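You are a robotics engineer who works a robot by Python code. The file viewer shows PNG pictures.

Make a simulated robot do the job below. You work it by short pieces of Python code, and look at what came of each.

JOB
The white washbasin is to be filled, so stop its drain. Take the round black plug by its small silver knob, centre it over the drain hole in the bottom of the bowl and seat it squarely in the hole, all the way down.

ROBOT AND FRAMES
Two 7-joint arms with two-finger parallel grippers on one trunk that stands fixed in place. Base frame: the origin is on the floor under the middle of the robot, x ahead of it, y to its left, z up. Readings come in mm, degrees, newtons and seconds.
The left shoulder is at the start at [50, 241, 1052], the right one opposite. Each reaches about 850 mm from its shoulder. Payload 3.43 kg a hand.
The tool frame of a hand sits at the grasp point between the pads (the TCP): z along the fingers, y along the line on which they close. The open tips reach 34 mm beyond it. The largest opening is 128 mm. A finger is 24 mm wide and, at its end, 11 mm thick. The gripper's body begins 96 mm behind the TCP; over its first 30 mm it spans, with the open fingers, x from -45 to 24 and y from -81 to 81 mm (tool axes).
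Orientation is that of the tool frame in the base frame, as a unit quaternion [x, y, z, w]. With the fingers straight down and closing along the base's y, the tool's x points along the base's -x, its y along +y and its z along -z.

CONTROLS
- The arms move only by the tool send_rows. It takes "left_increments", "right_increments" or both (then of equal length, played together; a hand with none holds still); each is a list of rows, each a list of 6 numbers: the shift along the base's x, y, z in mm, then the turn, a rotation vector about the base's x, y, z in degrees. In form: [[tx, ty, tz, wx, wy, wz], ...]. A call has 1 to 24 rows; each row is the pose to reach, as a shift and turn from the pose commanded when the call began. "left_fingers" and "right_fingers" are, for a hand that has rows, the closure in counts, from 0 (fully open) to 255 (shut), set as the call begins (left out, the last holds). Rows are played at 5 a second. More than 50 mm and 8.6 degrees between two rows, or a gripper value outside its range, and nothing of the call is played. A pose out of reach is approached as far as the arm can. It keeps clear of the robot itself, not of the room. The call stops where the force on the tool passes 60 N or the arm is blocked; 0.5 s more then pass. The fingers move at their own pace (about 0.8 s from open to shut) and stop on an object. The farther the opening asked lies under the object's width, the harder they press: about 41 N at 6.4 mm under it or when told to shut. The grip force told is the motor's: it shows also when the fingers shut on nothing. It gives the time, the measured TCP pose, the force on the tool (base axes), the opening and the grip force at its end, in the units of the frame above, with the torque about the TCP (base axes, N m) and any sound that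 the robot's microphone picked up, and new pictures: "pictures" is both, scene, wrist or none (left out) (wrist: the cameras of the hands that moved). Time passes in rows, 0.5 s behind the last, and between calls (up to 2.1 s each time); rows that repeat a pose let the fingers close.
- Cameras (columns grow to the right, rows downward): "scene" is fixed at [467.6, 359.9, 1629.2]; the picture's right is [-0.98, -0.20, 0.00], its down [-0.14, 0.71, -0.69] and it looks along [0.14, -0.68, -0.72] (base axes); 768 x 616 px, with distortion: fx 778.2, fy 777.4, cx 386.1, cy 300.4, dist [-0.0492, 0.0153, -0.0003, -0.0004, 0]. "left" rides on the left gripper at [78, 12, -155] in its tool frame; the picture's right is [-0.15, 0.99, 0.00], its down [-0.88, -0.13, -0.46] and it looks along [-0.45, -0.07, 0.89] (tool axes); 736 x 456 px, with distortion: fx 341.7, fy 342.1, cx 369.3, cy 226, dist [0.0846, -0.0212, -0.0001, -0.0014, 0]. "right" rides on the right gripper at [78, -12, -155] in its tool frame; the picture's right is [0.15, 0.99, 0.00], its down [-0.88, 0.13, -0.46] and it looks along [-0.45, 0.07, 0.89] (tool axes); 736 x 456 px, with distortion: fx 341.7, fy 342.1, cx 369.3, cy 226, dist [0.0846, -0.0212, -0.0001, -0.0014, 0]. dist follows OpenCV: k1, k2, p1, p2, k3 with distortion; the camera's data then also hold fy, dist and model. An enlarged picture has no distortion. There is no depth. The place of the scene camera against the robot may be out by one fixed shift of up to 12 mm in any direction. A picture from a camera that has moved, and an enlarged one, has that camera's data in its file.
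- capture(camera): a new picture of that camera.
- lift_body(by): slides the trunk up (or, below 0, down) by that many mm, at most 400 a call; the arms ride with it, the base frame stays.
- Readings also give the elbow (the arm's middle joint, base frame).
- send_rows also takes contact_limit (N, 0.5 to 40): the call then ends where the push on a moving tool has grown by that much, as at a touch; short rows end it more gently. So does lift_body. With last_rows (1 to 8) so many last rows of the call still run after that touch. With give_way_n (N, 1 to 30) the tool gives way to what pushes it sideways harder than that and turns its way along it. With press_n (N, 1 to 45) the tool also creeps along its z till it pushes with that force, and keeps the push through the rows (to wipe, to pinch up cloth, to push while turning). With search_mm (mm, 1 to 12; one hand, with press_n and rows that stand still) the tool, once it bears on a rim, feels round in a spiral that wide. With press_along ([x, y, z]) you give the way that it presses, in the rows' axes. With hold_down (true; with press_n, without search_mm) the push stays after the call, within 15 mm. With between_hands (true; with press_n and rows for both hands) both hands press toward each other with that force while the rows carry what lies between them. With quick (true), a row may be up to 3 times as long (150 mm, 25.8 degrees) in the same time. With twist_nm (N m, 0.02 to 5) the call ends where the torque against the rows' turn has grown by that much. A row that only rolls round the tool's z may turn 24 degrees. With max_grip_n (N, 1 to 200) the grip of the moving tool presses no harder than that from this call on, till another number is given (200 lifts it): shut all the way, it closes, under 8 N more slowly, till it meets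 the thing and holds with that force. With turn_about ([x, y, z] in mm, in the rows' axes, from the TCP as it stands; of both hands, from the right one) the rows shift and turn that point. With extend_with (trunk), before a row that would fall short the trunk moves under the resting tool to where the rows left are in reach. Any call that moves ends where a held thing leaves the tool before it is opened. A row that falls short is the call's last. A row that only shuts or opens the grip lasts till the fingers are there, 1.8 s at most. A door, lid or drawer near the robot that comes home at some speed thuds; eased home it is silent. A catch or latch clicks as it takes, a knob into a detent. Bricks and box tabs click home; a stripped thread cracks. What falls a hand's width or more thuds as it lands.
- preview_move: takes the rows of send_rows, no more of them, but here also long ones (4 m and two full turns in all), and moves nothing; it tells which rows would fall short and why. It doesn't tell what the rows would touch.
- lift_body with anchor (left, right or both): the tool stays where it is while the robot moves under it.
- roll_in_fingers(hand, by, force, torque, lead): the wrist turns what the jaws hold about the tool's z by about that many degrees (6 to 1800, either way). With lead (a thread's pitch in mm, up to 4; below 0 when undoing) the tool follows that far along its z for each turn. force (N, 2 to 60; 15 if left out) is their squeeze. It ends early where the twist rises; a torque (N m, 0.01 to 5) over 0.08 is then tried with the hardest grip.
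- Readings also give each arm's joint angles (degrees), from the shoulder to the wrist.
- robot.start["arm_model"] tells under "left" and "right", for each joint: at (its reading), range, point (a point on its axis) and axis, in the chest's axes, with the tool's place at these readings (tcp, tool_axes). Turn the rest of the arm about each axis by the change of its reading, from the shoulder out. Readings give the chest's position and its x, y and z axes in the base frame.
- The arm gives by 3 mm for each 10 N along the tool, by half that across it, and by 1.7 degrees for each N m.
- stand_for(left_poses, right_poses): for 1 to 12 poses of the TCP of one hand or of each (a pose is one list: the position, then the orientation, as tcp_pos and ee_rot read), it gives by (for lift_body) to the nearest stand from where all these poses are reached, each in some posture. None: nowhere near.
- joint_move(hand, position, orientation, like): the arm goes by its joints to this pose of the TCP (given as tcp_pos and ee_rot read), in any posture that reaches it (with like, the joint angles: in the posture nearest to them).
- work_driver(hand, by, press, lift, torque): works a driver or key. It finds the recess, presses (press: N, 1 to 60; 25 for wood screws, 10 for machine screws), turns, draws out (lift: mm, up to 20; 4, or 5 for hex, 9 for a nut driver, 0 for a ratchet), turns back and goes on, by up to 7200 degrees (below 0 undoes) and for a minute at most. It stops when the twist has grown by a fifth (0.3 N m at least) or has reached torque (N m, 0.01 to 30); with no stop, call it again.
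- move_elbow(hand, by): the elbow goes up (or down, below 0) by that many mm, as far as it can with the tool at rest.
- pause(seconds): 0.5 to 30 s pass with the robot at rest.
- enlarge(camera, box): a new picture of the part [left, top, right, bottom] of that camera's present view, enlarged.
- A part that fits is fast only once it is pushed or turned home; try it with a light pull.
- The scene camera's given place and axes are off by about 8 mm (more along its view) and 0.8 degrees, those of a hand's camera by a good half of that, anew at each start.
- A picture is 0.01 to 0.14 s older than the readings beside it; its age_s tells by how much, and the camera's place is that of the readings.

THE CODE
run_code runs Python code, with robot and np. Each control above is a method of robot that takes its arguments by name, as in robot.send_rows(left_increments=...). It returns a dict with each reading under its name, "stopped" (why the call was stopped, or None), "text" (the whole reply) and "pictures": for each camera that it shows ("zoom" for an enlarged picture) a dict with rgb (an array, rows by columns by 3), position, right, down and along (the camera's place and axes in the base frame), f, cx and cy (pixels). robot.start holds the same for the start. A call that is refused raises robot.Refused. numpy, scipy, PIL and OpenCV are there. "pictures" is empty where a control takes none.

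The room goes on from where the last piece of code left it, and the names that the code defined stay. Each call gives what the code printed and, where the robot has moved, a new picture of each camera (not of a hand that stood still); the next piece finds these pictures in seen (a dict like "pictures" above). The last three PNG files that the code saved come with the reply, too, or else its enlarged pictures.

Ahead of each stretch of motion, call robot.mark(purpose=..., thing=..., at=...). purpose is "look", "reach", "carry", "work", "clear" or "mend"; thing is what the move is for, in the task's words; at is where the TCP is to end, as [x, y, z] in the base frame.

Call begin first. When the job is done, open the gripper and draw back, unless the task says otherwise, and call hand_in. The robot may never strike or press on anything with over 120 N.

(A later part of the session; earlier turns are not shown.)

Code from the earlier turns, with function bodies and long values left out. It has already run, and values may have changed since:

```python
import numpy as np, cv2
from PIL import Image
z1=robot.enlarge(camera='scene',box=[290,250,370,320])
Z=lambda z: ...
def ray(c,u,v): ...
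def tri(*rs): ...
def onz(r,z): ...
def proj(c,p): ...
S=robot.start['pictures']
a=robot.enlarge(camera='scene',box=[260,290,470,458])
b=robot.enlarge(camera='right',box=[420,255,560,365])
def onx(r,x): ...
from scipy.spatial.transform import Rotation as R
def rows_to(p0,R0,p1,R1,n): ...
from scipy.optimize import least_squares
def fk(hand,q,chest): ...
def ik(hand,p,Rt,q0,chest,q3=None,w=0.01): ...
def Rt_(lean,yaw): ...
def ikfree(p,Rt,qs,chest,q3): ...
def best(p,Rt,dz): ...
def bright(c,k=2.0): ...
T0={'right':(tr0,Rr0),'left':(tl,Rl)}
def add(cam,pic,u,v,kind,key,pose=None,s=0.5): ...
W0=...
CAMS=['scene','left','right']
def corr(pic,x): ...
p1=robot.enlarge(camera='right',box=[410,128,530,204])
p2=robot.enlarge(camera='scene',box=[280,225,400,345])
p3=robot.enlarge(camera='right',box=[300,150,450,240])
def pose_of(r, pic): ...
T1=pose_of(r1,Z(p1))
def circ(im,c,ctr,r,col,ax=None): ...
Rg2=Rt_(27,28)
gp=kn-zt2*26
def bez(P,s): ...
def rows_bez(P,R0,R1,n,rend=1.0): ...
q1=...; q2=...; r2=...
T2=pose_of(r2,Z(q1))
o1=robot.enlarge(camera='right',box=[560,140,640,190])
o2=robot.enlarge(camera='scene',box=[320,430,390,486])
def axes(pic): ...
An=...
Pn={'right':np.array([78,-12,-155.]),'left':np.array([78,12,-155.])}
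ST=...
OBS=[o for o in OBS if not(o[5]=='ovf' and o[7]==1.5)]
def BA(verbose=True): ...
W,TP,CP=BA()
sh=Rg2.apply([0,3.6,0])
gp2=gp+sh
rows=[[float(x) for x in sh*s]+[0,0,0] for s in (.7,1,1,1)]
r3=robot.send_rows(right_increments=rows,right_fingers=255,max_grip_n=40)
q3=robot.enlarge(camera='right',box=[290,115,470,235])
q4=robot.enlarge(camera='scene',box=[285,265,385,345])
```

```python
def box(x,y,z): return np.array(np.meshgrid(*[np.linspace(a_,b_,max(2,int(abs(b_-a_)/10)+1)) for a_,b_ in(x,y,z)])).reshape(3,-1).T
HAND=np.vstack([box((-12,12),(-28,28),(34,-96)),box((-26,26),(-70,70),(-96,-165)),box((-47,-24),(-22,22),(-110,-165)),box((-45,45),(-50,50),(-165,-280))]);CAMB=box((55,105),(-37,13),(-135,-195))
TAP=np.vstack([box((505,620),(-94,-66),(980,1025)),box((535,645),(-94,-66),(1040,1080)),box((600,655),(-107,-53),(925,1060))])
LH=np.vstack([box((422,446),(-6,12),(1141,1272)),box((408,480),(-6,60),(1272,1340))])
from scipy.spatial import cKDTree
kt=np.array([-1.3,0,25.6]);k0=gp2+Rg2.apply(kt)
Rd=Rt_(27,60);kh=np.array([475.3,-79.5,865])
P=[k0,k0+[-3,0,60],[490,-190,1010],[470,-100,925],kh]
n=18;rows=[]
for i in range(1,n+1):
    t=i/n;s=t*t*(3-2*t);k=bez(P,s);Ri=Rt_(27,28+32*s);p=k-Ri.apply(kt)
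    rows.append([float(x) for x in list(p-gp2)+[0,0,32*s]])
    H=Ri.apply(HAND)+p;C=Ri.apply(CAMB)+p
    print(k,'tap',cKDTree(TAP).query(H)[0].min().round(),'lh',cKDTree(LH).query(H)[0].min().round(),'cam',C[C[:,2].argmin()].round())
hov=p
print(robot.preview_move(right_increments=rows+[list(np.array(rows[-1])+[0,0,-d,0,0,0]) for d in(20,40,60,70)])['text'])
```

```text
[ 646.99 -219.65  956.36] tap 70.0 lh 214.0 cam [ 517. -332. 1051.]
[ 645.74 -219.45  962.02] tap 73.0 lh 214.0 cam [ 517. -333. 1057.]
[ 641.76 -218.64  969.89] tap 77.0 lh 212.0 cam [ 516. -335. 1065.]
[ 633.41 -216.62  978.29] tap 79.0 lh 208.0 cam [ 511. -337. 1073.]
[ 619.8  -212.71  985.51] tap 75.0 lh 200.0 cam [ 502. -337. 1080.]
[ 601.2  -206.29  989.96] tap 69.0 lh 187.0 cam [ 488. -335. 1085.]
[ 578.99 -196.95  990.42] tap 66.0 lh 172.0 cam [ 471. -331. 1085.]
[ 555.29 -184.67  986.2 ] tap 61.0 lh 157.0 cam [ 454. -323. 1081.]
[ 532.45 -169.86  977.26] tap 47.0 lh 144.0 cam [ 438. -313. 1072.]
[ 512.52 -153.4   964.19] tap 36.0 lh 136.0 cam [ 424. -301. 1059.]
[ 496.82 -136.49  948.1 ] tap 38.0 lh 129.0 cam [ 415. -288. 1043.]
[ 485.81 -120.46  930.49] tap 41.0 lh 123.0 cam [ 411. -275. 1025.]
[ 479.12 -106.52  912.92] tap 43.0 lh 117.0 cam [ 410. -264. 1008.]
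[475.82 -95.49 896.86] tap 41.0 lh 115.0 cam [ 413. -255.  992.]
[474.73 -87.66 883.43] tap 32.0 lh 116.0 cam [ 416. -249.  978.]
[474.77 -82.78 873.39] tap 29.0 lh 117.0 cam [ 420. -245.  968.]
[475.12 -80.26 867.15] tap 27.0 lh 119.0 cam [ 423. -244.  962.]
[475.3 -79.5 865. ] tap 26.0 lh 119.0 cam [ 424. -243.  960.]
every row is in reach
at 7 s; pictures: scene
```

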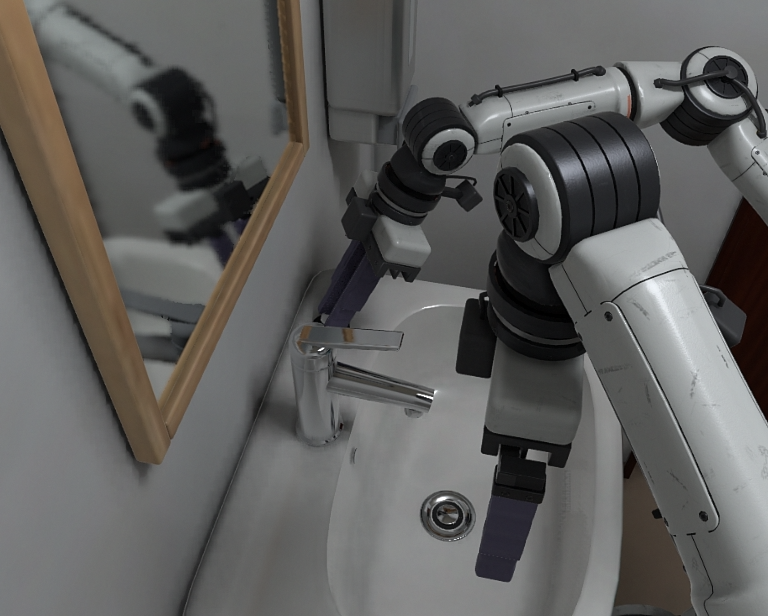

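```python
robot.mark(purpose='carry',thing='black plug to the drain hole',at=[float(x) for x in hov])
r4=robot.send_rows(right_increments=rows);print(hov,r4['text'])
d1=robot.enlarge(camera='right',box=[290,115,470,235])
d2=robot.enlarge(camera='right',box=[290,60,490,190])
d3=robot.enlarge(camera='scene',box=[385,440,515,550])
for n_,p in (('p1',d1),('p2',d2),('p3',d3)): Image.fromarray(bright(Z(p),1.8)).save(n_+'.png')
```

```text
[468.91 -90.57 887.22] time: 10.5
left_tcp_pos: [434.1, 74.6, 1175.7]
left_ee_rot: [0.0, 1.0, 0.0, 0.0]
left_wrist_force: [0.1, -0.1, -0.3]
left_moment: [0.0, -0.02, 0.0]
left_width: 128.1
left_grasp_force: 0.0
left_joint angles: [136.1, 10.9, -95.8, 58.3, -51.2, 115.3, -126.0]
left_elbow: [264.3, 278.3, 1271.4]
right_tcp_pos: [468.5, -90.1, 887.0]
right_ee_rot: [-0.486, 0.842, 0.118, 0.202]
right_wrist_force: [-0.6, 0.3, -0.7]
right_moment: [0.0, 0.01, 0.01]
right_width: 18.9
right_grasp_force: 41.2
right_joint angles: [-55.7, 139.9, 56.6, 112.5, 110.0, -45.2, 2.1]
right_elbow: [261.1, -428.9, 1181.2]
right joints allow a turn about the tool's z of: [170.0, -170.0]
trunk travel left (down, up): [-224.0, 177.0]
chest position: [0.0, -0.2, 1052.1]
chest axes: [[1.0, 0.0, 0.0], [0.0, 1.0, 0.0001], [0.0, -0.0001, 1.0]]
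at 11 s; pictures: scene, right, p1.png, p2.png, p3.png
```

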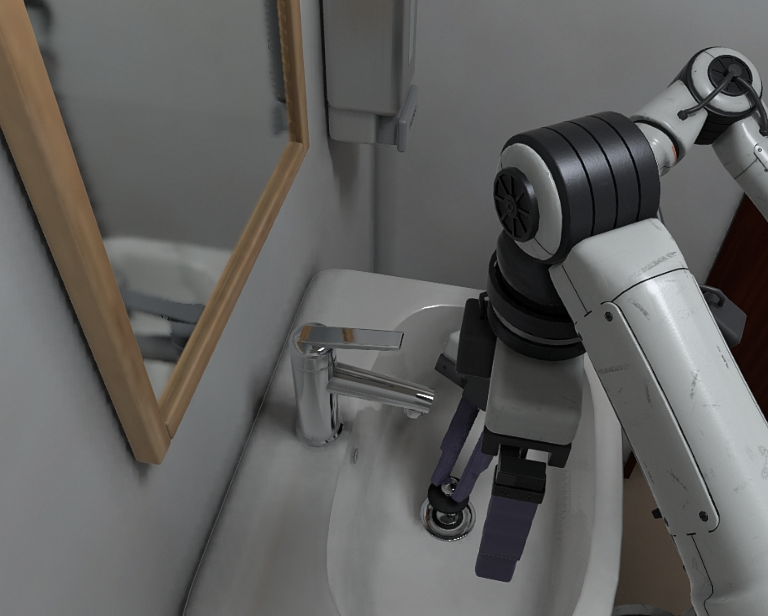

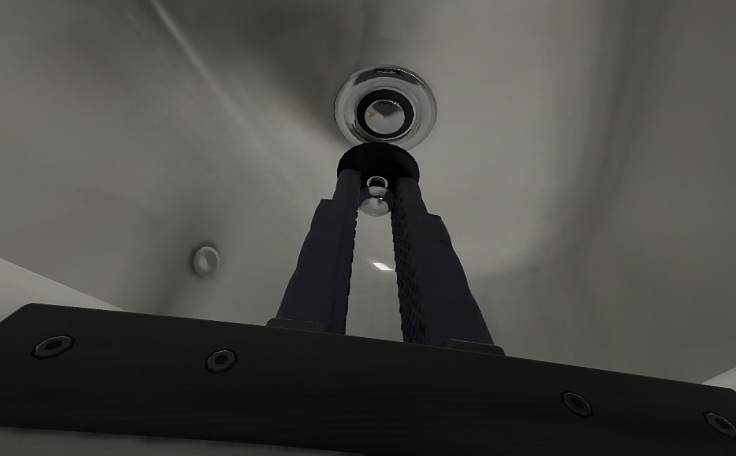

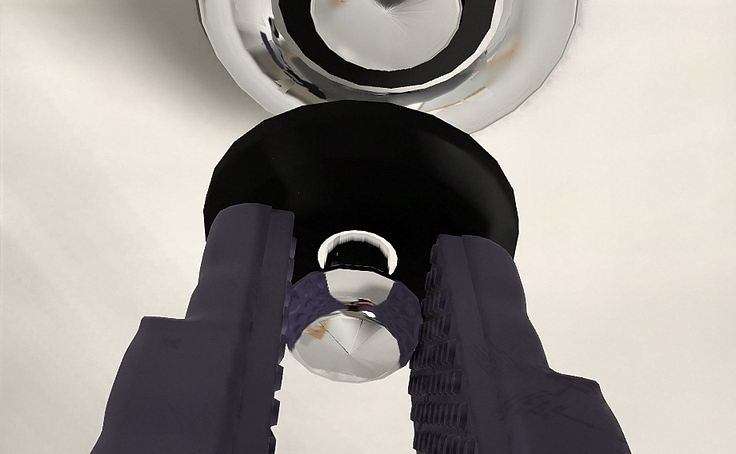

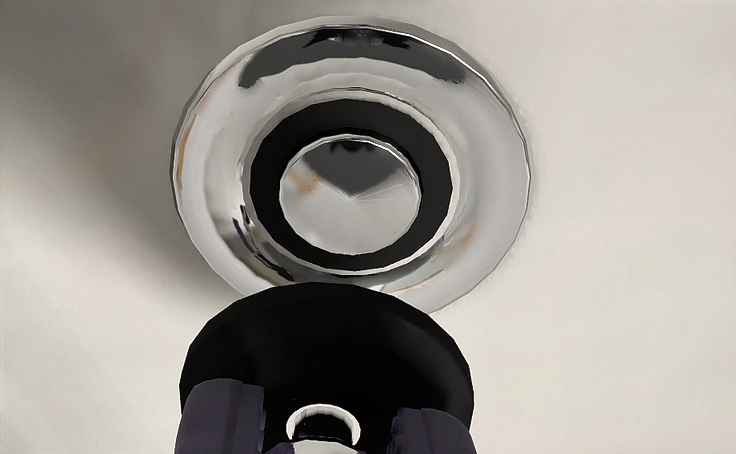

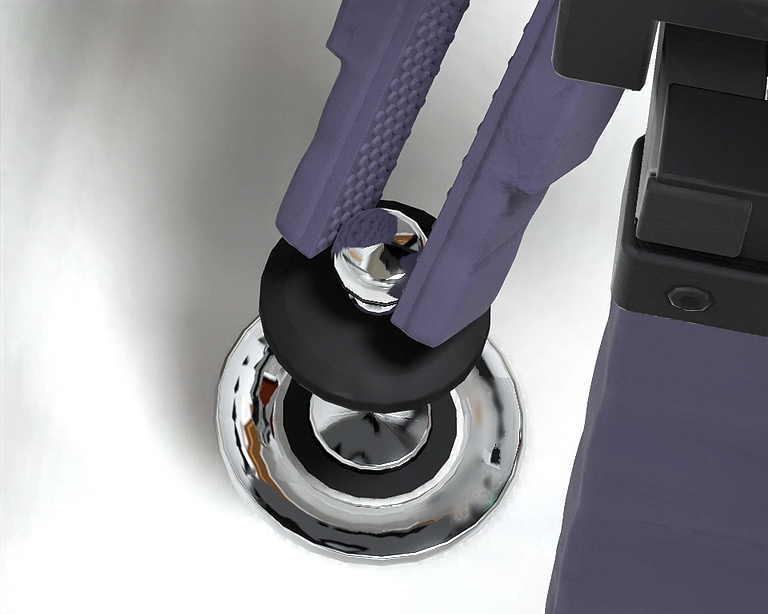

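```python
T4=pose_of(r4,Z(d1));print('cam in tool',T4[1].inv().apply(Z(d1)['position']-T4[0]),(T4[1]*Rd.inv()).as_rotvec(degrees=True))
ST.append(('right',T4,Z(d1)['position']))
W0['top4']=[475,-80,870];W0['knob4']=[475,-80,865]
add('right',Z(d2),351,197,'w','cap',None,.3);add('scene',Z(d3),375,411,'w','cap');add('right',Z(d2),351,186,'w','ring')
add('right',Z(d1),349,353,'w','top4',None,.3);add('scene',Z(d3),382,243,'w','top4',None,.3)
add('right',Z(d1),352,325,'w','knob4');add('scene',Z(d3),382,258,'w','knob4')
add('right',Z(d1),294,211,'tip',(1,-9.5),T4,.7);add('right',Z(d1),438,234,'tip',(1,9.5),T4,.7)
add('scene',Z(d3),311,259,'tip',(-1,9.5),T4,.6);add('scene',Z(d3),390,321,'tip',(-1,-9.5),T4,.6)
W,TP,CP=BA()
def cpic(pic,j):
    c=dict(pic);c['position']=CP[j][0];c['right'],c['down'],c['along']=CP[j][1].T;return c
for n_,p,j in (('p2',d2,4),('p3',d3,None)):
    c_=cpic(Z(p),j);im=bright(Z(p),1.8)
    for dz,r,col in ((0,18.8,(255,0,0)),(2,33,(0,255,0))): circ(im,c_,W['ring']+[0,0,dz],r,col)
    circ(im,c_,W['top4']+[0,0,-26],23.3,(0,200,255))
    Image.fromarray(im).save(n_+'.png')
print('local',tri(ray(cpic(Z(d2),4),351,197),ray(cpic(Z(d3),None),375,411)),tri(ray(cpic(Z(d1),4),349,353),ray(cpic(Z(d3),None),382,243)))
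```

```text
cam in tool [  77.54  -11.93 -157.02] [ 0.12  0.05 -0.33]
cost 854.7467579100831 n 85
[[ -0.9    4.62 -14.26  -0.48   0.37  -0.27]
 [ -0.79  -0.25   5.03   0.26  -0.18   0.  ]
 [ -2.67   0.98  20.17   0.06  -0.37  -0.37]] [ 11.38  33.84  19.09 -96.88  30.2   54.97  -1.6 ] [[ 0.22 -0.15  0.31  0.05 -0.2  -0.23]
 [ 0.18  0.18  0.23  0.09 -0.1  -0.  ]
 [-2.04  2.19  0.16  0.22  0.19  0.23]
 [ 0.22 -2.03  0.49  0.03  0.35  0.56]
 [ 1.43 -0.22 -1.19 -0.08 -0.01 -0.06]]
knob [ 664.65 -282.21  950.04] [1.5  1.36 2.08]
stem [ 665.15 -282.12  935.9 ] [1.04 1.16 1.67]
ring [475.79 -78.59 789.3 ] [0.73 0.75 1.13]
cap [475.43 -78.8  793.  ] [0.69 0.72 1.04]
spout [ 507.6   -81.56 1009.45] [1.   0.93 1.35]
ovf [587.02 -80.37 882.33] [0.66 0.67 0.92]
knob2 [ 647.41 -221.62  953.77] [0.67 0.6  0.78]
stem2 [ 647.65 -221.36  940.78] [0.67 0.6  0.81]
top2 [ 647.58 -221.68  958.65] [0.67 0.61 0.77]
top4 [478.06 -76.93 865.18] [0.62 0.69 0.79]
knob4 [477.98 -76.7  859.99] [0.67 0.76 0.87]
[('right', 'ovf', array([-2. ,  0.2])), ('right', (1, -24.1), array([4.5, 0.4])), ('right', (1, 24.1), array([-2.7, -0.6])), ('right', (-1, 24.1), array([-2.9, -0.1])), ('scene', 'top2', array([1.3, 1.5])), ('right', (1, -24.1), array([4.2, 0.6])), ('right', (1, 24.1), array([-2.8, -0.7])), ('right', (-1, 24.1), array([-3. ,  0.2])), ('scene', (1, -24.1), array([-1.4, -1.8])), ('right', 'ovf', array([ 1.8, -1. ])), ('scene', 'ovf', array([-2.6,  0.4])), ('right', (1, -9.5), array([6.6, 1.3])), ('right', (1, 9.5), array([-4.7, -0.9])), ('scene', (-1, 9.5), array([21.5, 15.7])), ('scene', (-1, -9.5), array([-20.8, -17.3]))]
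local (array([475.19, -78.73, 793.01]), [0.2, 0.2]) (array([478.11, -76.94, 865.19]), [0.1, 0.1])
at 11 s; pictures: p2.png, p3.png
```

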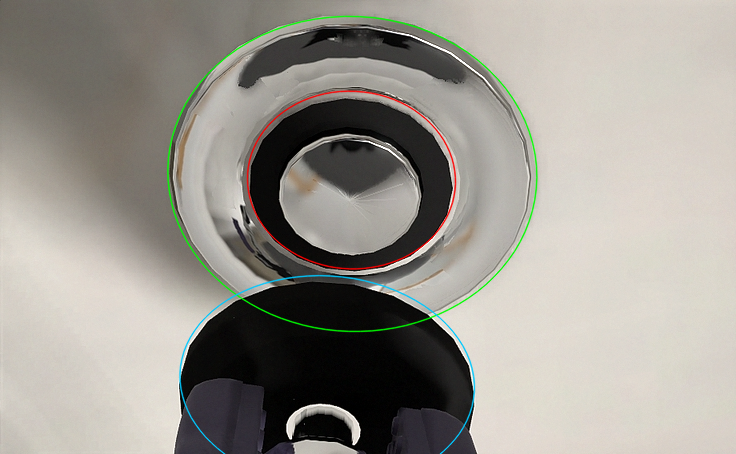

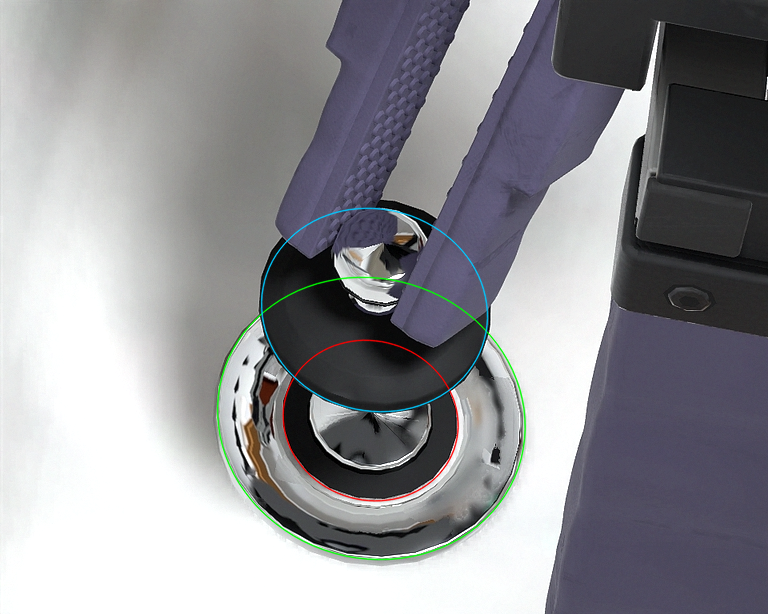

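```python
OBS=OBS[:-2]
add('scene',Z(d3),311,259,'tip',(-1,-9.5),T4,.6);add('scene',Z(d3),390,321,'tip',(-1,9.5),T4,.6)
W,TP,CP=BA()
for n_,p,j in (('p2',d2,4),('p3',d3,None)):
    c_=cpic(Z(p),j);im=bright(Z(p),1.8)
    for dz,r,col in ((0,18.8,(255,0,0)),(2,33,(0,255,0))): circ(im,c_,W['ring']+[0,0,dz],r,col)
    circ(im,c_,W['top4']+[0,0,-25],23.5,(0,200,255))
    Image.fromarray(im).save(n_+'.png')
print('local',tri(ray(cpic(Z(d2),4),351,197),ray(cpic(Z(d3),None),375,411)),tri(ray(cpic(Z(d1),4),349,353),ray(cpic(Z(d3),None),382,243)))
print(TP[4][1].T@(W['top4']-TP[4][0]),TP[3][1].T@(W['top2']-TP[3][0]))
```

```text
cost 44.01433794140913 n 85
[[ -0.7    8.18 -18.24  -0.2    0.36  -0.52]
 [ -1.56   0.62  -2.43   0.35   0.    -0.03]
 [ -1.83   1.72  12.65   0.05  -0.61  -0.36]] [  11.78   33.93   21.99 -103.96   30.1    54.83    0.75] [[ 0.05 -0.02 -0.17 -0.02 -0.05 -0.1 ]
 [ 0.12  0.22  0.05  0.1  -0.05  0.05]
 [-1.11  1.45  0.15  0.17  0.09  0.09]
 [ 0.58 -1.62  0.24  0.04  0.2   0.22]
 [ 0.37 -0.08 -0.26 -0.05 -0.07  0.  ]]
knob [ 665.62 -283.4   950.89] [1.51 1.37 2.1 ]
stem [ 665.96 -283.3   936.49] [1.04 1.18 1.68]
ring [474.28 -79.3  789.04] [0.73 0.75 1.14]
cap [473.94 -79.55 792.83] [0.7  0.72 1.05]
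spout [ 506.73  -80.43 1011.09] [1.   0.93 1.36]
ovf [585.33 -79.75 884.3 ] [0.66 0.67 0.92]
knob2 [ 647.12 -221.4   954.49] [0.68 0.6  0.78]
stem2 [ 647.27 -221.29  941.29] [0.68 0.6  0.81]
top2 [ 647.33 -221.42  959.46] [0.68 0.61 0.78]
top4 [476.86 -76.68 866.56] [0.62 0.69 0.8 ]
knob4 [476.76 -76.54 861.24] [0.67 0.77 0.88]
[('right', (-1, -64), array([-0.3, -1.6])), ('scene', 'knob2', array([1.7, 1.8])), ('scene', 'stem2', array([1.5, 1.5])), ('scene', 'top2', array([1.8, 2. ])), ('scene', (-1, -24.1), array([-2. , -2.4])), ('scene', (1, -24.1), array([-2.1, -2.4]))]
local (array([473.78, -79.58, 792.92]), [0.1, 0.1]) (array([476.91, -76.69, 866.56]), [0.1, 0.1])
[-4.79 -0.09 25.11] [-3.36  3.33 20.79]
at 11 s; pictures: p2.png, p3.png
```

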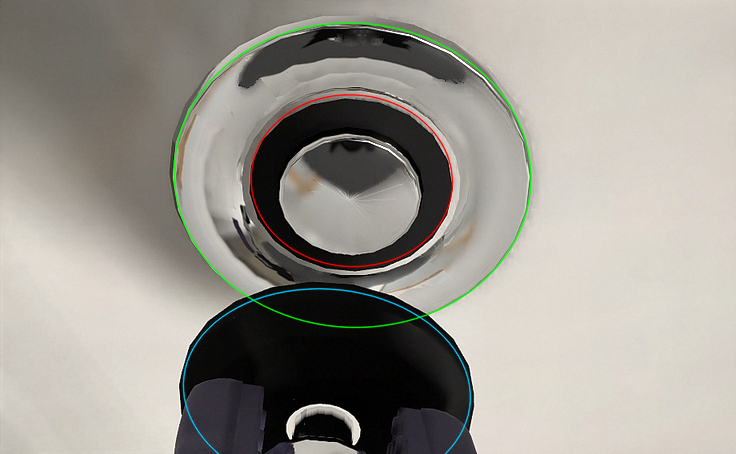

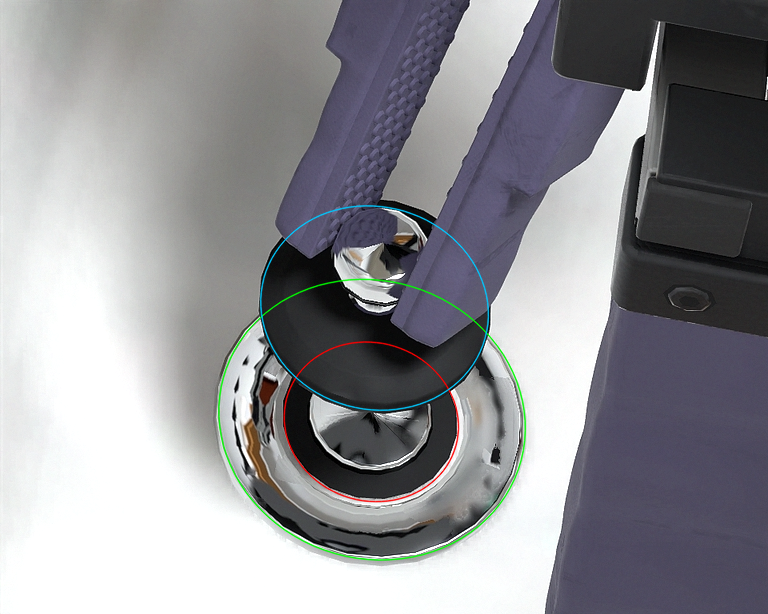

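```python
low=hov+[-2.8,-2.7,-36]
robot.mark(purpose='carry',thing='black plug to the drain hole',at=[float(x) for x in low])
r5=robot.send_rows(right_increments=rows_to(hov,Rd,low,Rd,6));print(low,r5['text'])
e1=robot.enlarge(camera='right',box=[290,115,470,235])
e3=robot.enlarge(camera='scene',box=[395,465,505,555])
for n_,p in (('p1',e1),('p3',e3)): Image.fromarray(bright(Z(p),1.8)).save(n_+'.png')
```

```text
[466.11 -93.27 851.22] time: 12.0
left_tcp_pos: [434.1, 74.7, 1175.6]
left_ee_rot: [0.0, 1.0, 0.0, 0.0]
left_wrist_force: [0.3, 0.0, 0.1]
left_moment: [0.02, -0.03, 0.0]
left_width: 128.1
left_grasp_force: 0.0
left_joint angles: [136.0, 11.0, -95.8, 58.5, -51.2, 115.2, -125.9]
left_elbow: [263.0, 279.6, 1273.8]
right_tcp_pos: [467.3, -94.0, 851.9]
right_ee_rot: [-0.486, 0.842, 0.118, 0.202]
right_wrist_force: [-0.5, -0.2, -0.5]
right_moment: [-0.02, -0.01, 0.01]
right_width: 18.9
right_grasp_force: 40.9
right_joint angles: [-59.4, 139.9, 54.4, 113.7, 104.2, -41.2, 4.6]
right_elbow: [271.7, -427.0, 1167.8]
right joints allow a turn about the tool's z of: [170.0, -180.0]
trunk travel left (down, up): [-224.0, 177.0]
chest position: [1.0, -0.7, 1052.1]
chest axes: [[1.0, 0.0, 0.0], [0.0, 1.0, 0.0], [0.0, 0.0, 1.0]]
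at 12 s; pictures: scene, right, p1.png, p3.png
```

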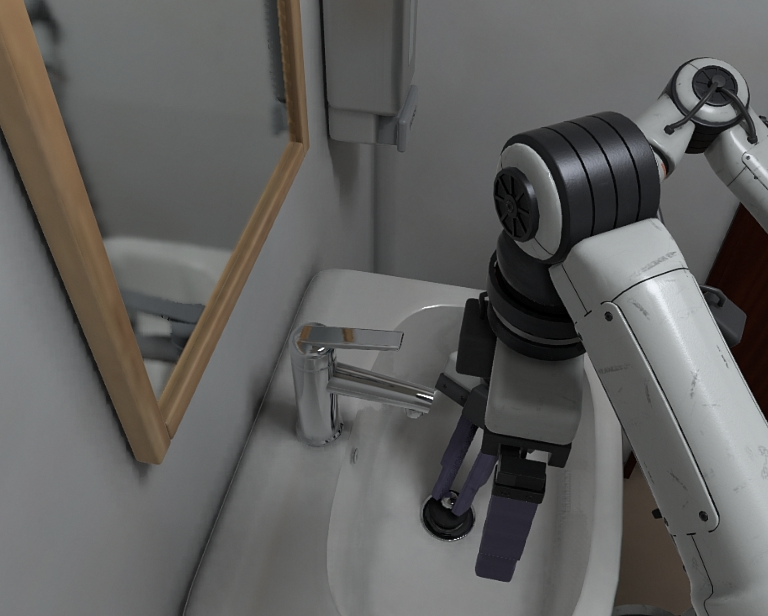

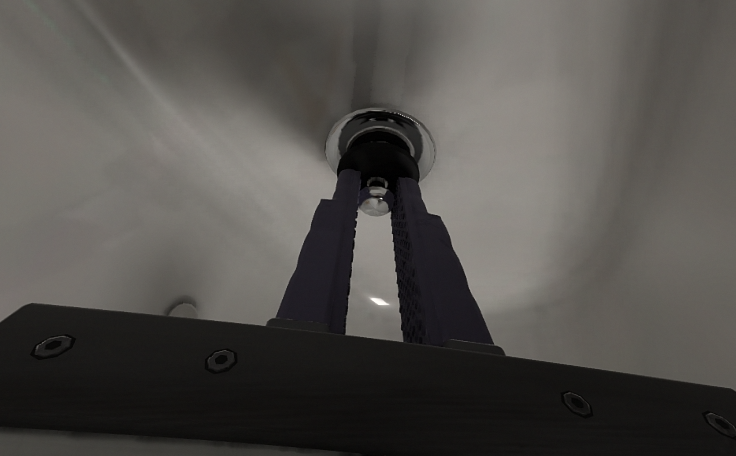

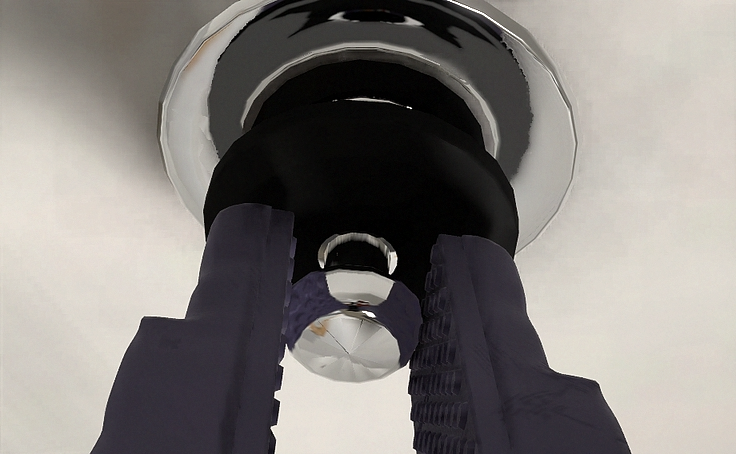

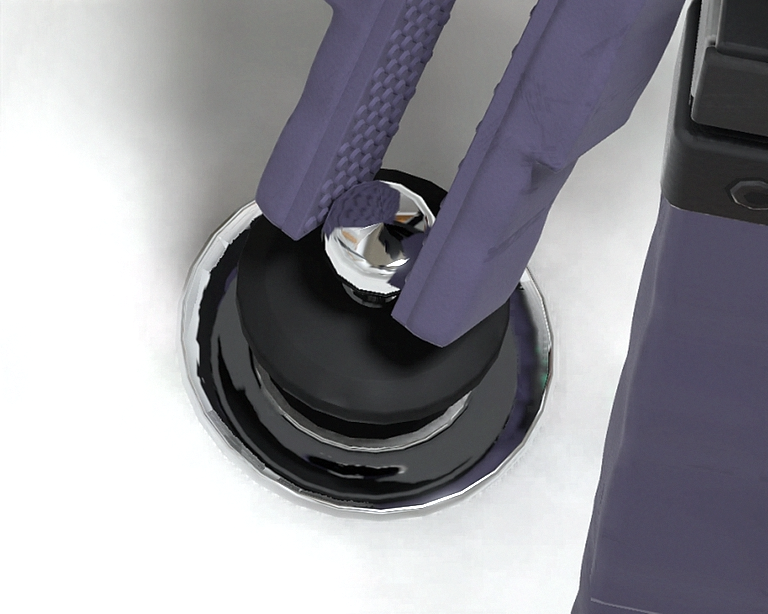

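```python
def fitcircle(obs,x0,tilt=False):
    def res(x):
        nrm=R.from_rotvec([x[4],x[5],0],degrees=True).apply([0,0,1]) if tilt else np.array([0,0,1.])
        r=[]
        for o,d in obs:
            p=o+d*((x[:3]-o)@nrm)/(d@nrm);r.append(np.linalg.norm(p-x[:3])-x[3])
        return r
    s=least_squares(res,list(x0)+([0,0] if tilt else []));return s.x,np.abs(s.fun).max().round(2)
cr=cpic(Z(e1),4);cr['position']=cr['position']+(low-hov);cs=cpic(Z(e3),None)
fl=[ray(cr,*p) for p in [(157,130),(162,92),(178,55),(204,22),(164,171),(182,205),(578,150),(572,108),(553,64),(525,27),(571,187),(552,221),(525,248)]]+[ray(cs,*p) for p in [(179,330),(186,280),(215,232),(250,203),(186,384),(212,435),(258,480),(320,508),(385,515),(450,502),(505,466),(541,415),(553,355),(545,305)]]
pl=[ray(cr,*p) for p in [(204,212),(215,168),(235,141),(265,119),(300,105),(345,100),(388,102),(432,114),(470,134),(498,162),(514,192),(519,230)]]+[ray(cs,*p) for p in [(236,292),(243,250),(243,335),(265,374),(305,406),(345,420),(390,424),(435,413),(475,387),(500,352),(510,310),(385,169),(425,178)]]
print('flange',fitcircle(fl,[474,-79,791,33]),fitcircle(fl,[474,-79,791,33],True))
print('plug',fitcircle(pl,[474,-79,805,23]),fitcircle(pl,[474,-79,805,23],True))
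print('top',tri(ray(cr,349,353),ray(cs,383,226)))
```

```text
flange (array([474.4 , -79.68, 789.83,  33.51]), np.float64(1.03)) (array([474.58, -79.37, 789.37,  33.54,   2.9 ,  -0.47]), np.float64(0.64))
plug (array([474.27, -79.8 , 805.54,  24.33]), np.float64(0.75)) (array([474.28, -80.11, 805.  ,  24.17,  -2.02,  -0.33]), np.float64(0.74))
top (array([474.34, -79.2 , 830.38]), [0.2, 0.2])
at 12 s; pictures: none, as the robot has not moved
```

```python
robot.mark(purpose='carry',thing='black plug into the drain hole',at=[float(x) for x in low+[0,0,-14]])
r6=robot.send_rows(right_increments=[[0,0,-d,0,0,0] for d in (3,6,8,10,12,14,16,18,20,22,24,26)],contact_limit=8);print(r6['text'])
def look():
    e1=robot.enlarge(camera='right',box=[290,100,470,220])
    e3=robot.enlarge(camera='scene',box=[395,465,505,555])
    for n_,p in (('p1',e1),('p3',e3)): Image.fromarray(bright(Z(p),1.8)).save(n_+'.png')
    return e1,e3
g1,g3=look()
```

```text
time: 14.5
left_tcp_pos: [434.1, 74.8, 1175.7]
left_ee_rot: [0.0, 1.0, 0.0, 0.0]
left_wrist_force: [1.0, 0.7, -0.4]
left_moment: [0.05, 0.01, -0.01]
left_width: 128.1
left_grasp_force: 0.0
left_joint angles: [136.0, 11.0, -95.8, 58.4, -51.2, 115.2, -125.9]
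left_elbow: [265.1, 281.9, 1271.7]
right_tcp_pos: [465.6, -93.3, 837.1]
right_ee_rot: [-0.486, 0.842, 0.118, 0.202]
right_wrist_force: [0.7, -0.5, 0.7]
right_moment: [-0.02, 0.01, 0.0]
right_width: 18.9
right_grasp_force: 41.1
right_joint angles: [-60.6, 140.6, 53.0, 113.8, 102.2, -39.2, 5.8]
right_elbow: [273.1, -424.5, 1162.1]
right joints allow a turn about the tool's z of: [170.0, -180.0]
trunk travel left (down, up): [-224.0, 177.0]
chest position: [0.9, -0.7, 1052.1]
chest axes: [[1.0, 0.0, 0.0001], [0.0, 1.0, 0.0], [-0.0001, 0.0, 1.0]]
stopped in row 10 (right hand): the force on the tool changed by as much as was asked; the commanded pose now lies on the row's line, as far along as the tool got
at 14 s; pictures: scene, right, p1.png, p3.png
```

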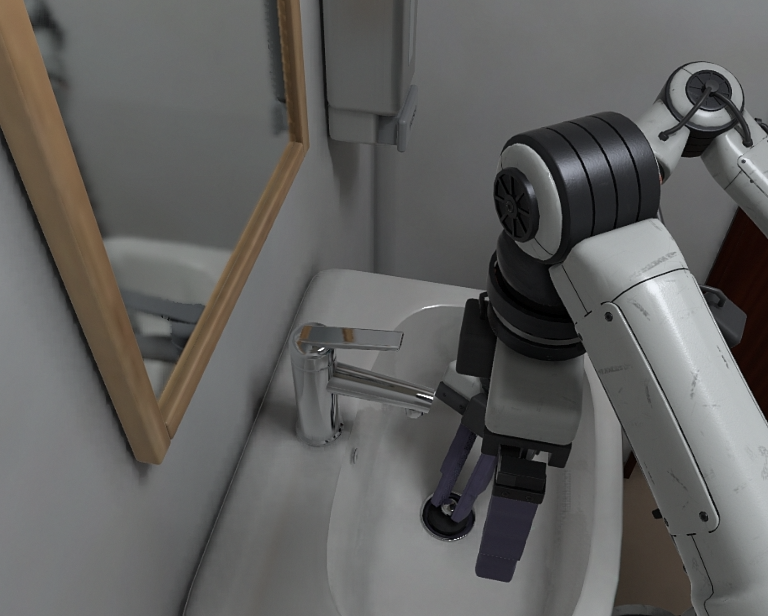

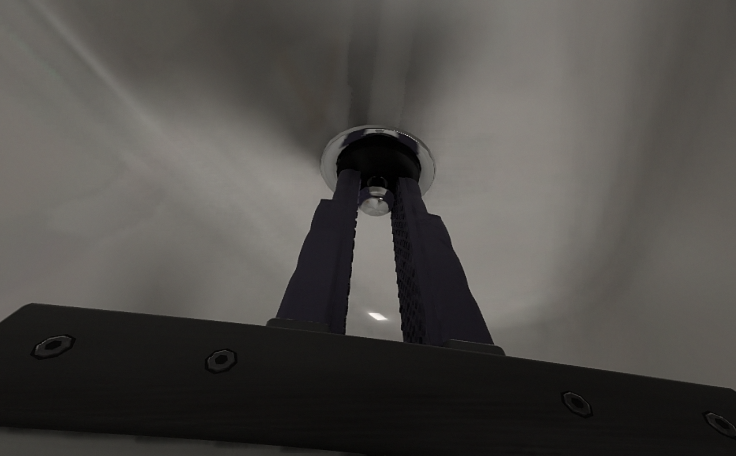

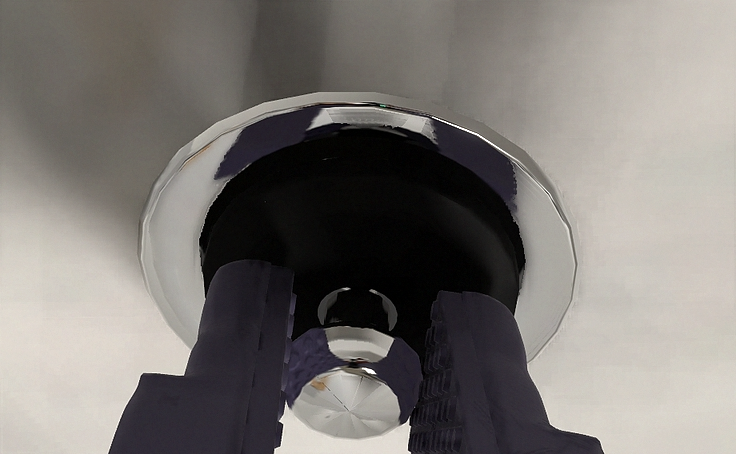

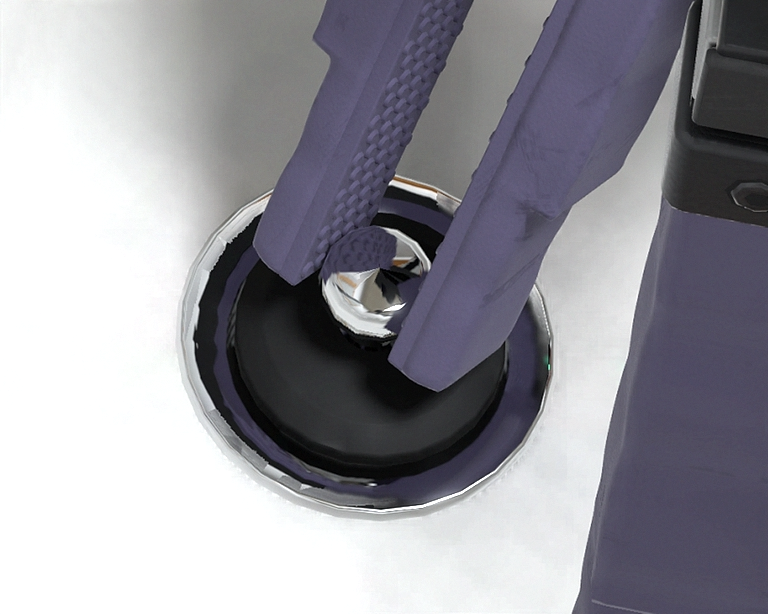

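```python
# basin corner vertices seen by scene (p2) and right (p3)
sv=[(288,236),(243,270),(203,350)];rv=[(104,8),(190,77),(365,150)]
for a_,b_ in zip(sv,rv): print(tri(ray(cpic(Z(p2),None),*a_),ray(cpic(Z(p3),2),*b_)))
print('tap base',tri(ray(cpic(Z(a),None),218,500),ray(cpic(Z(b),0),264,245)))
cr=cpic(Z(g1),4);cr['position']=cr['position']+(low-hov)+[0,0,-14.2];cs=cpic(Z(g3),None)
print('top',tri(ray(cr,349,410),ray(cs,379,269)))
im=Z(q1)['rgb'].astype(float);Image.fromarray((255*(im/255)**0.45).astype(np.uint8)).save('a.png')
im=Z(z1)['rgb'].astype(float);Image.fromarray((255*(im/255)**0.45).astype(np.uint8)).save('b.png')
k=robot.enlarge(camera='right',box=[315,118,441,196])
im=Z(k)['rgb'].astype(float);Image.fromarray((255*(im/255)**0.45).astype(np.uint8)).save('c.png')
```

```text
(array([ 687.03, -317.92,  925.6 ]), [0.6, 0.6])
(array([ 694.27, -302.2 ,  926.65]), [0.2, 0.2])
(array([ 696.12, -271.98,  927.67]), [0.1, 0.1])
tap base (array([625.29, -79.32, 929.86]), [0.6, 0.6])
top (array([474.17, -79.05, 816.09]), [0.0, 0.0])
at 14 s; pictures: a.png, b.png, c.png
```

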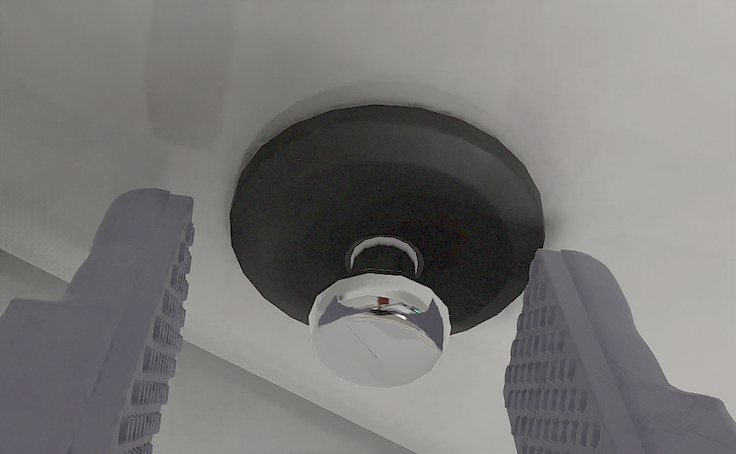

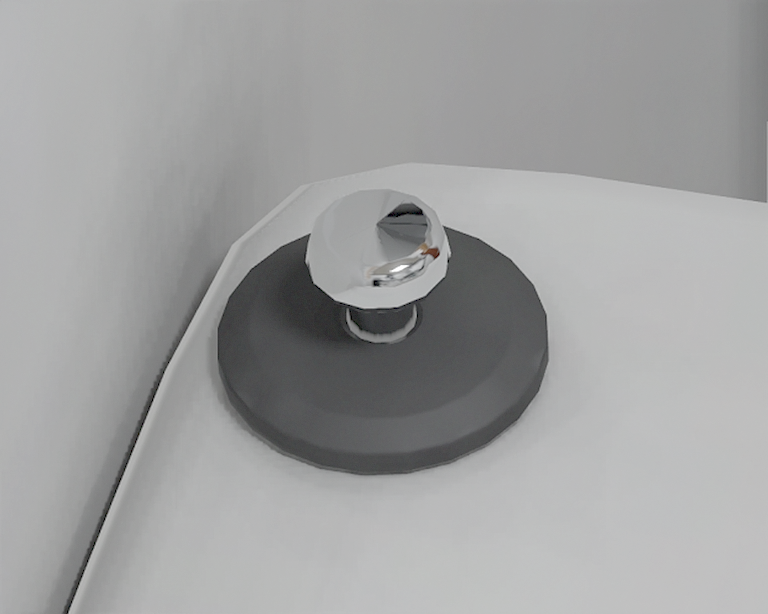

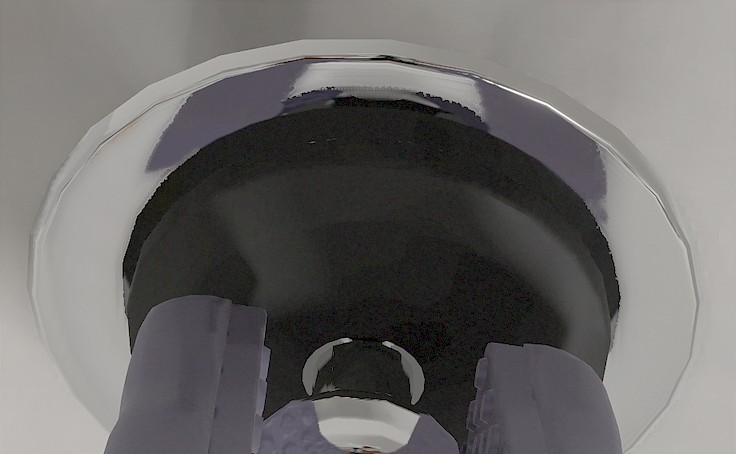

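```python
robot.mark(purpose='work',thing='black plug, pressed all the way down in the drain hole',at=[466.1,-93.3,836.0])
r7=robot.send_rows(right_increments=[[0,0,0,0,0,0]]*4,press_n=15,press_along=[0,0,-1]);print(r7['text'])
h1,h3=look()
```

```text
time: 15.4
left_tcp_pos: [433.4, 73.9, 1176.7]
left_ee_rot: [0.0, 1.0, 0.0, 0.0]
left_wrist_force: [0.1, -0.1, 0.7]
left_mean force: [0.0, 0.16, -0.27]
left_moment: [-0.02, -0.01, 0.0]
left_width: 128.1
left_grasp_force: 0.1
left_joint angles: [136.0, 11.0, -95.8, 58.6, -51.2, 115.2, -125.9]
left_elbow: [263.8, 278.2, 1274.8]
right_tcp_pos: [465.6, -93.2, 836.8]
right_ee_rot: [-0.485, 0.842, 0.118, 0.206]
right_wrist_force: [-2.9, -4.6, 15.4]
right_mean force: [-2.35, -2.8, 11.26]
right_moment: [0.0, 0.08, 0.03]
right_width: 18.9
right_grasp_force: 40.7
right_joint angles: [-60.7, 140.5, 52.8, 113.9, 101.7, -38.6, 5.9]
right_elbow: [273.1, -424.5, 1162.1]
right joints allow a turn about the tool's z of: [170.0, -180.0]
trunk travel left (down, up): [-224.0, 177.0]
chest position: [-0.9, 0.7, 1053.2]
chest axes: [[1.0, 0.0, 0.0014], [0.0, 1.0, 0.0001], [-0.0014, -0.0001, 1.0]]
at 15 s; pictures: scene, p1.png, p3.png
```

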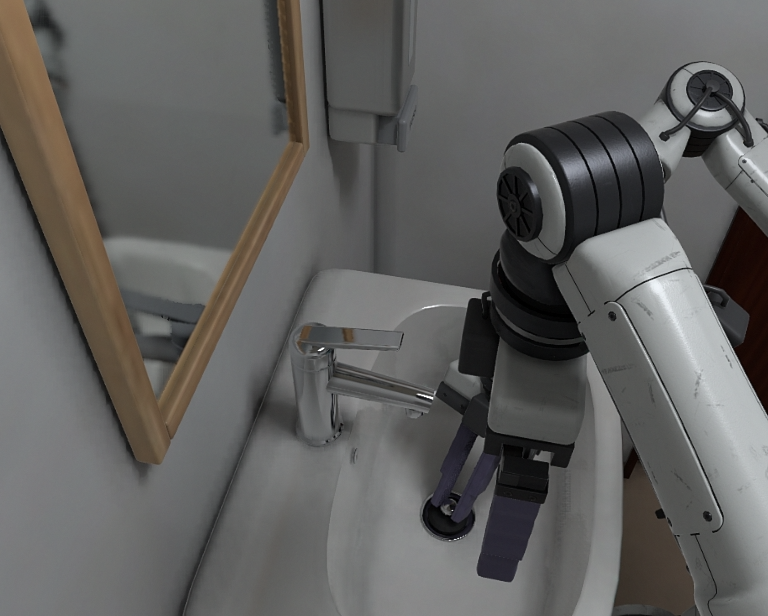

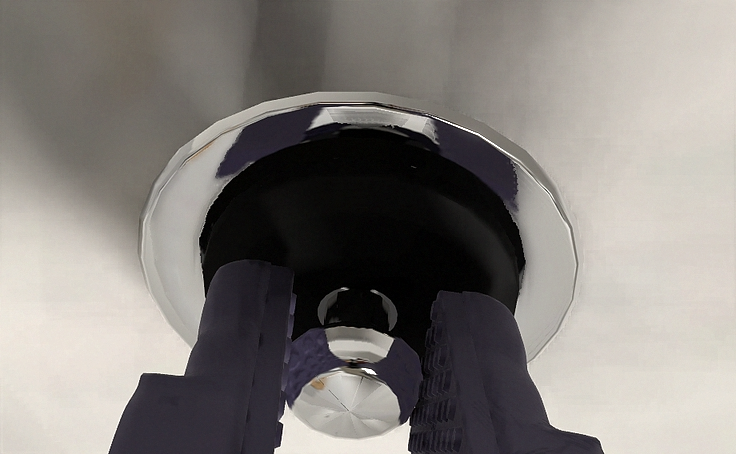

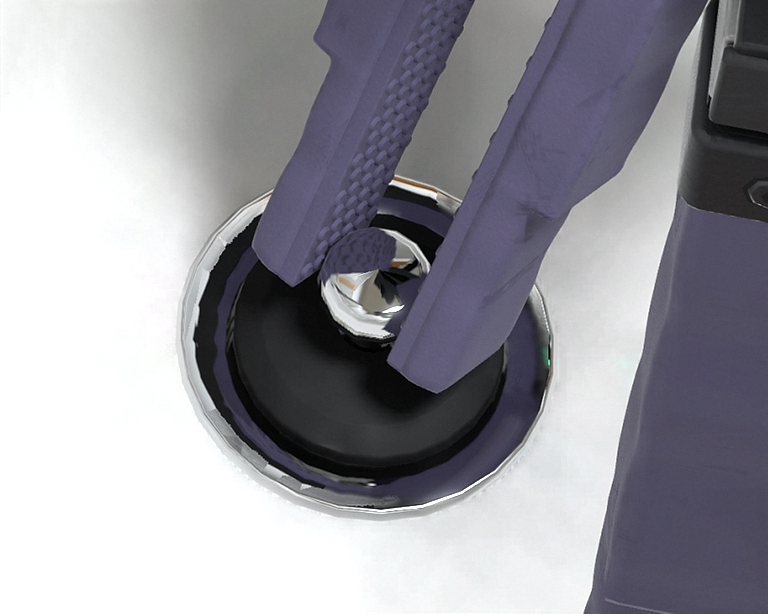

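```python
r8=robot.send_rows(right_increments=[[0,0,0,0,0,0]]*4,press_n=32,press_along=[0,0,-1]);print(r8['text'])
i1,i3=look()
```

```text
time: 16.6
left_tcp_pos: [430.8, 75.0, 1176.4]
left_ee_rot: [0.0, 1.0, 0.0, 0.002]
left_wrist_force: [-0.1, 1.0, 0.1]
left_mean force: [0.21, -0.19, -0.07]
left_moment: [0.02, 0.04, -0.03]
left_width: 128.1
left_grasp_force: 0.0
left_joint angles: [136.0, 11.1, -95.8, 58.6, -51.2, 115.1, -125.9]
left_elbow: [265.4, 281.4, 1270.9]
right_tcp_pos: [466.8, -92.4, 835.9]
right_ee_rot: [-0.484, 0.84, 0.121, 0.216]
right_wrist_force: [-5.9, -6.1, 31.5]
right_mean force: [-5.07, -5.28, 27.2]
right_moment: [0.24, -0.01, 0.0]
right_width: 18.9
right_grasp_force: 40.9
right_joint angles: [-60.9, 139.9, 52.5, 114.4, 100.7, -37.2, 6.1]
right_elbow: [273.8, -430.6, 1164.2]
right joints allow a turn about the tool's z of: [170.0, -180.0]
trunk travel left (down, up): [-224.0, 177.0]
chest position: [-2.1, -0.5, 1051.8]
chest axes: [[1.0, 0.0, 0.003], [0.0, 1.0, 0.0001], [-0.003, -0.0001, 1.0]]
at 17 s; pictures: scene, p1.png, p3.png
```

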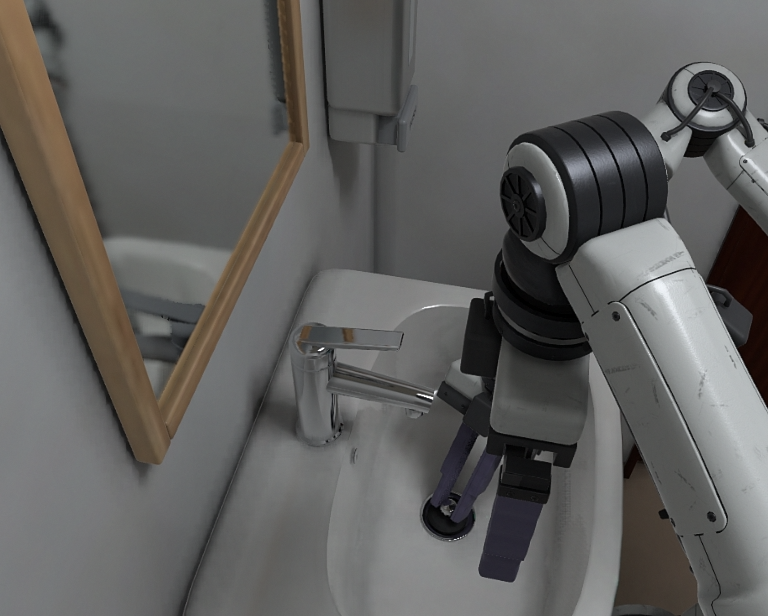

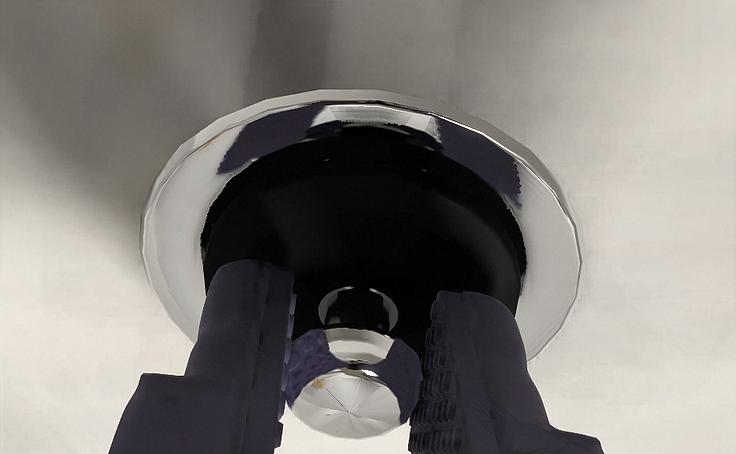

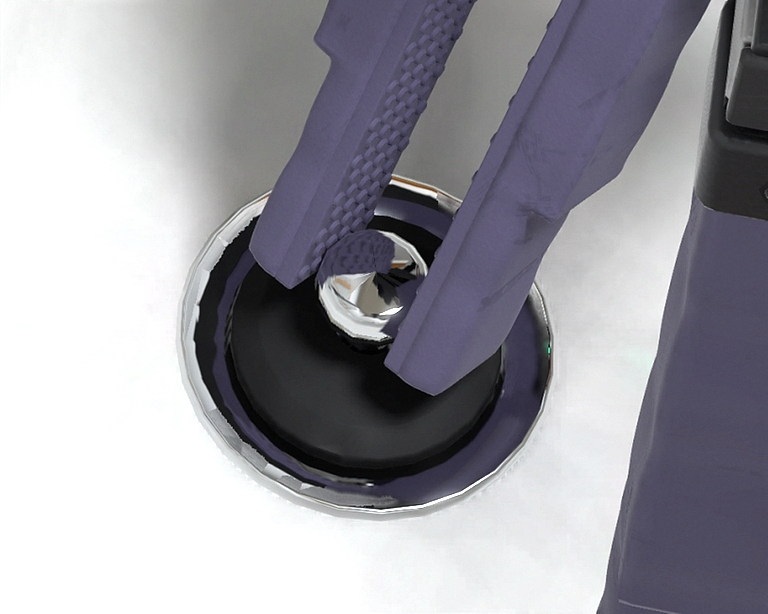

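```python
seat=np.array([466.1,-93.3,837.0]);out=np.array([425,-175,1010.])
robot.mark(purpose='clear',thing='black plug seated in the drain',at=[float(x) for x in out])
r9=robot.send_rows(right_increments=[[0,0,4,0,0,0],[0,0,7.5,0,0,0]]);print(r9['right_tcp_pos'],r9['right_wrist_force'])
if r9['right_tcp_pos'][2]<838.5 and r9['right_wrist_force'][2]<12:
    zd=Rd.apply([0,0,1])
    rows=[[0,0,0,0,0,0]]*3+rows_bez([seat,seat-zd*60,out],Rd,Rd,10)
    pv=robot.preview_move(right_increments=rows);print(pv['text'])
    print([cKDTree(TAP).query(Rd.apply(HAND)+seat+r_[:3])[0].min().round() for r_ in rows])
    if 'short' not in pv['text']:
        r10=robot.send_rows(right_increments=rows,right_fingers=160);print(r10['text'])
        j3=robot.enlarge(camera='scene',box=[405,478,490,553])
        cc=robot.capture(camera='right')['pictures']['right'];u,v=proj(cc,[474,-79.5,795])
        j1=robot.enlarge(camera='right',box=[int(u-55),int(v-38),int(u+65),int(v+38)])
        for n_,p in (('p1',j1),('p3',j3)): Image.fromarray((255*(Z(p)['rgb']/255)**0.55).astype(np.uint8)).save(n_+'.png')
```

```text
[467.2, -92.1, 836.1] [-1.9, -1.7, 16.9]
at 17 s; pictures: scene
```

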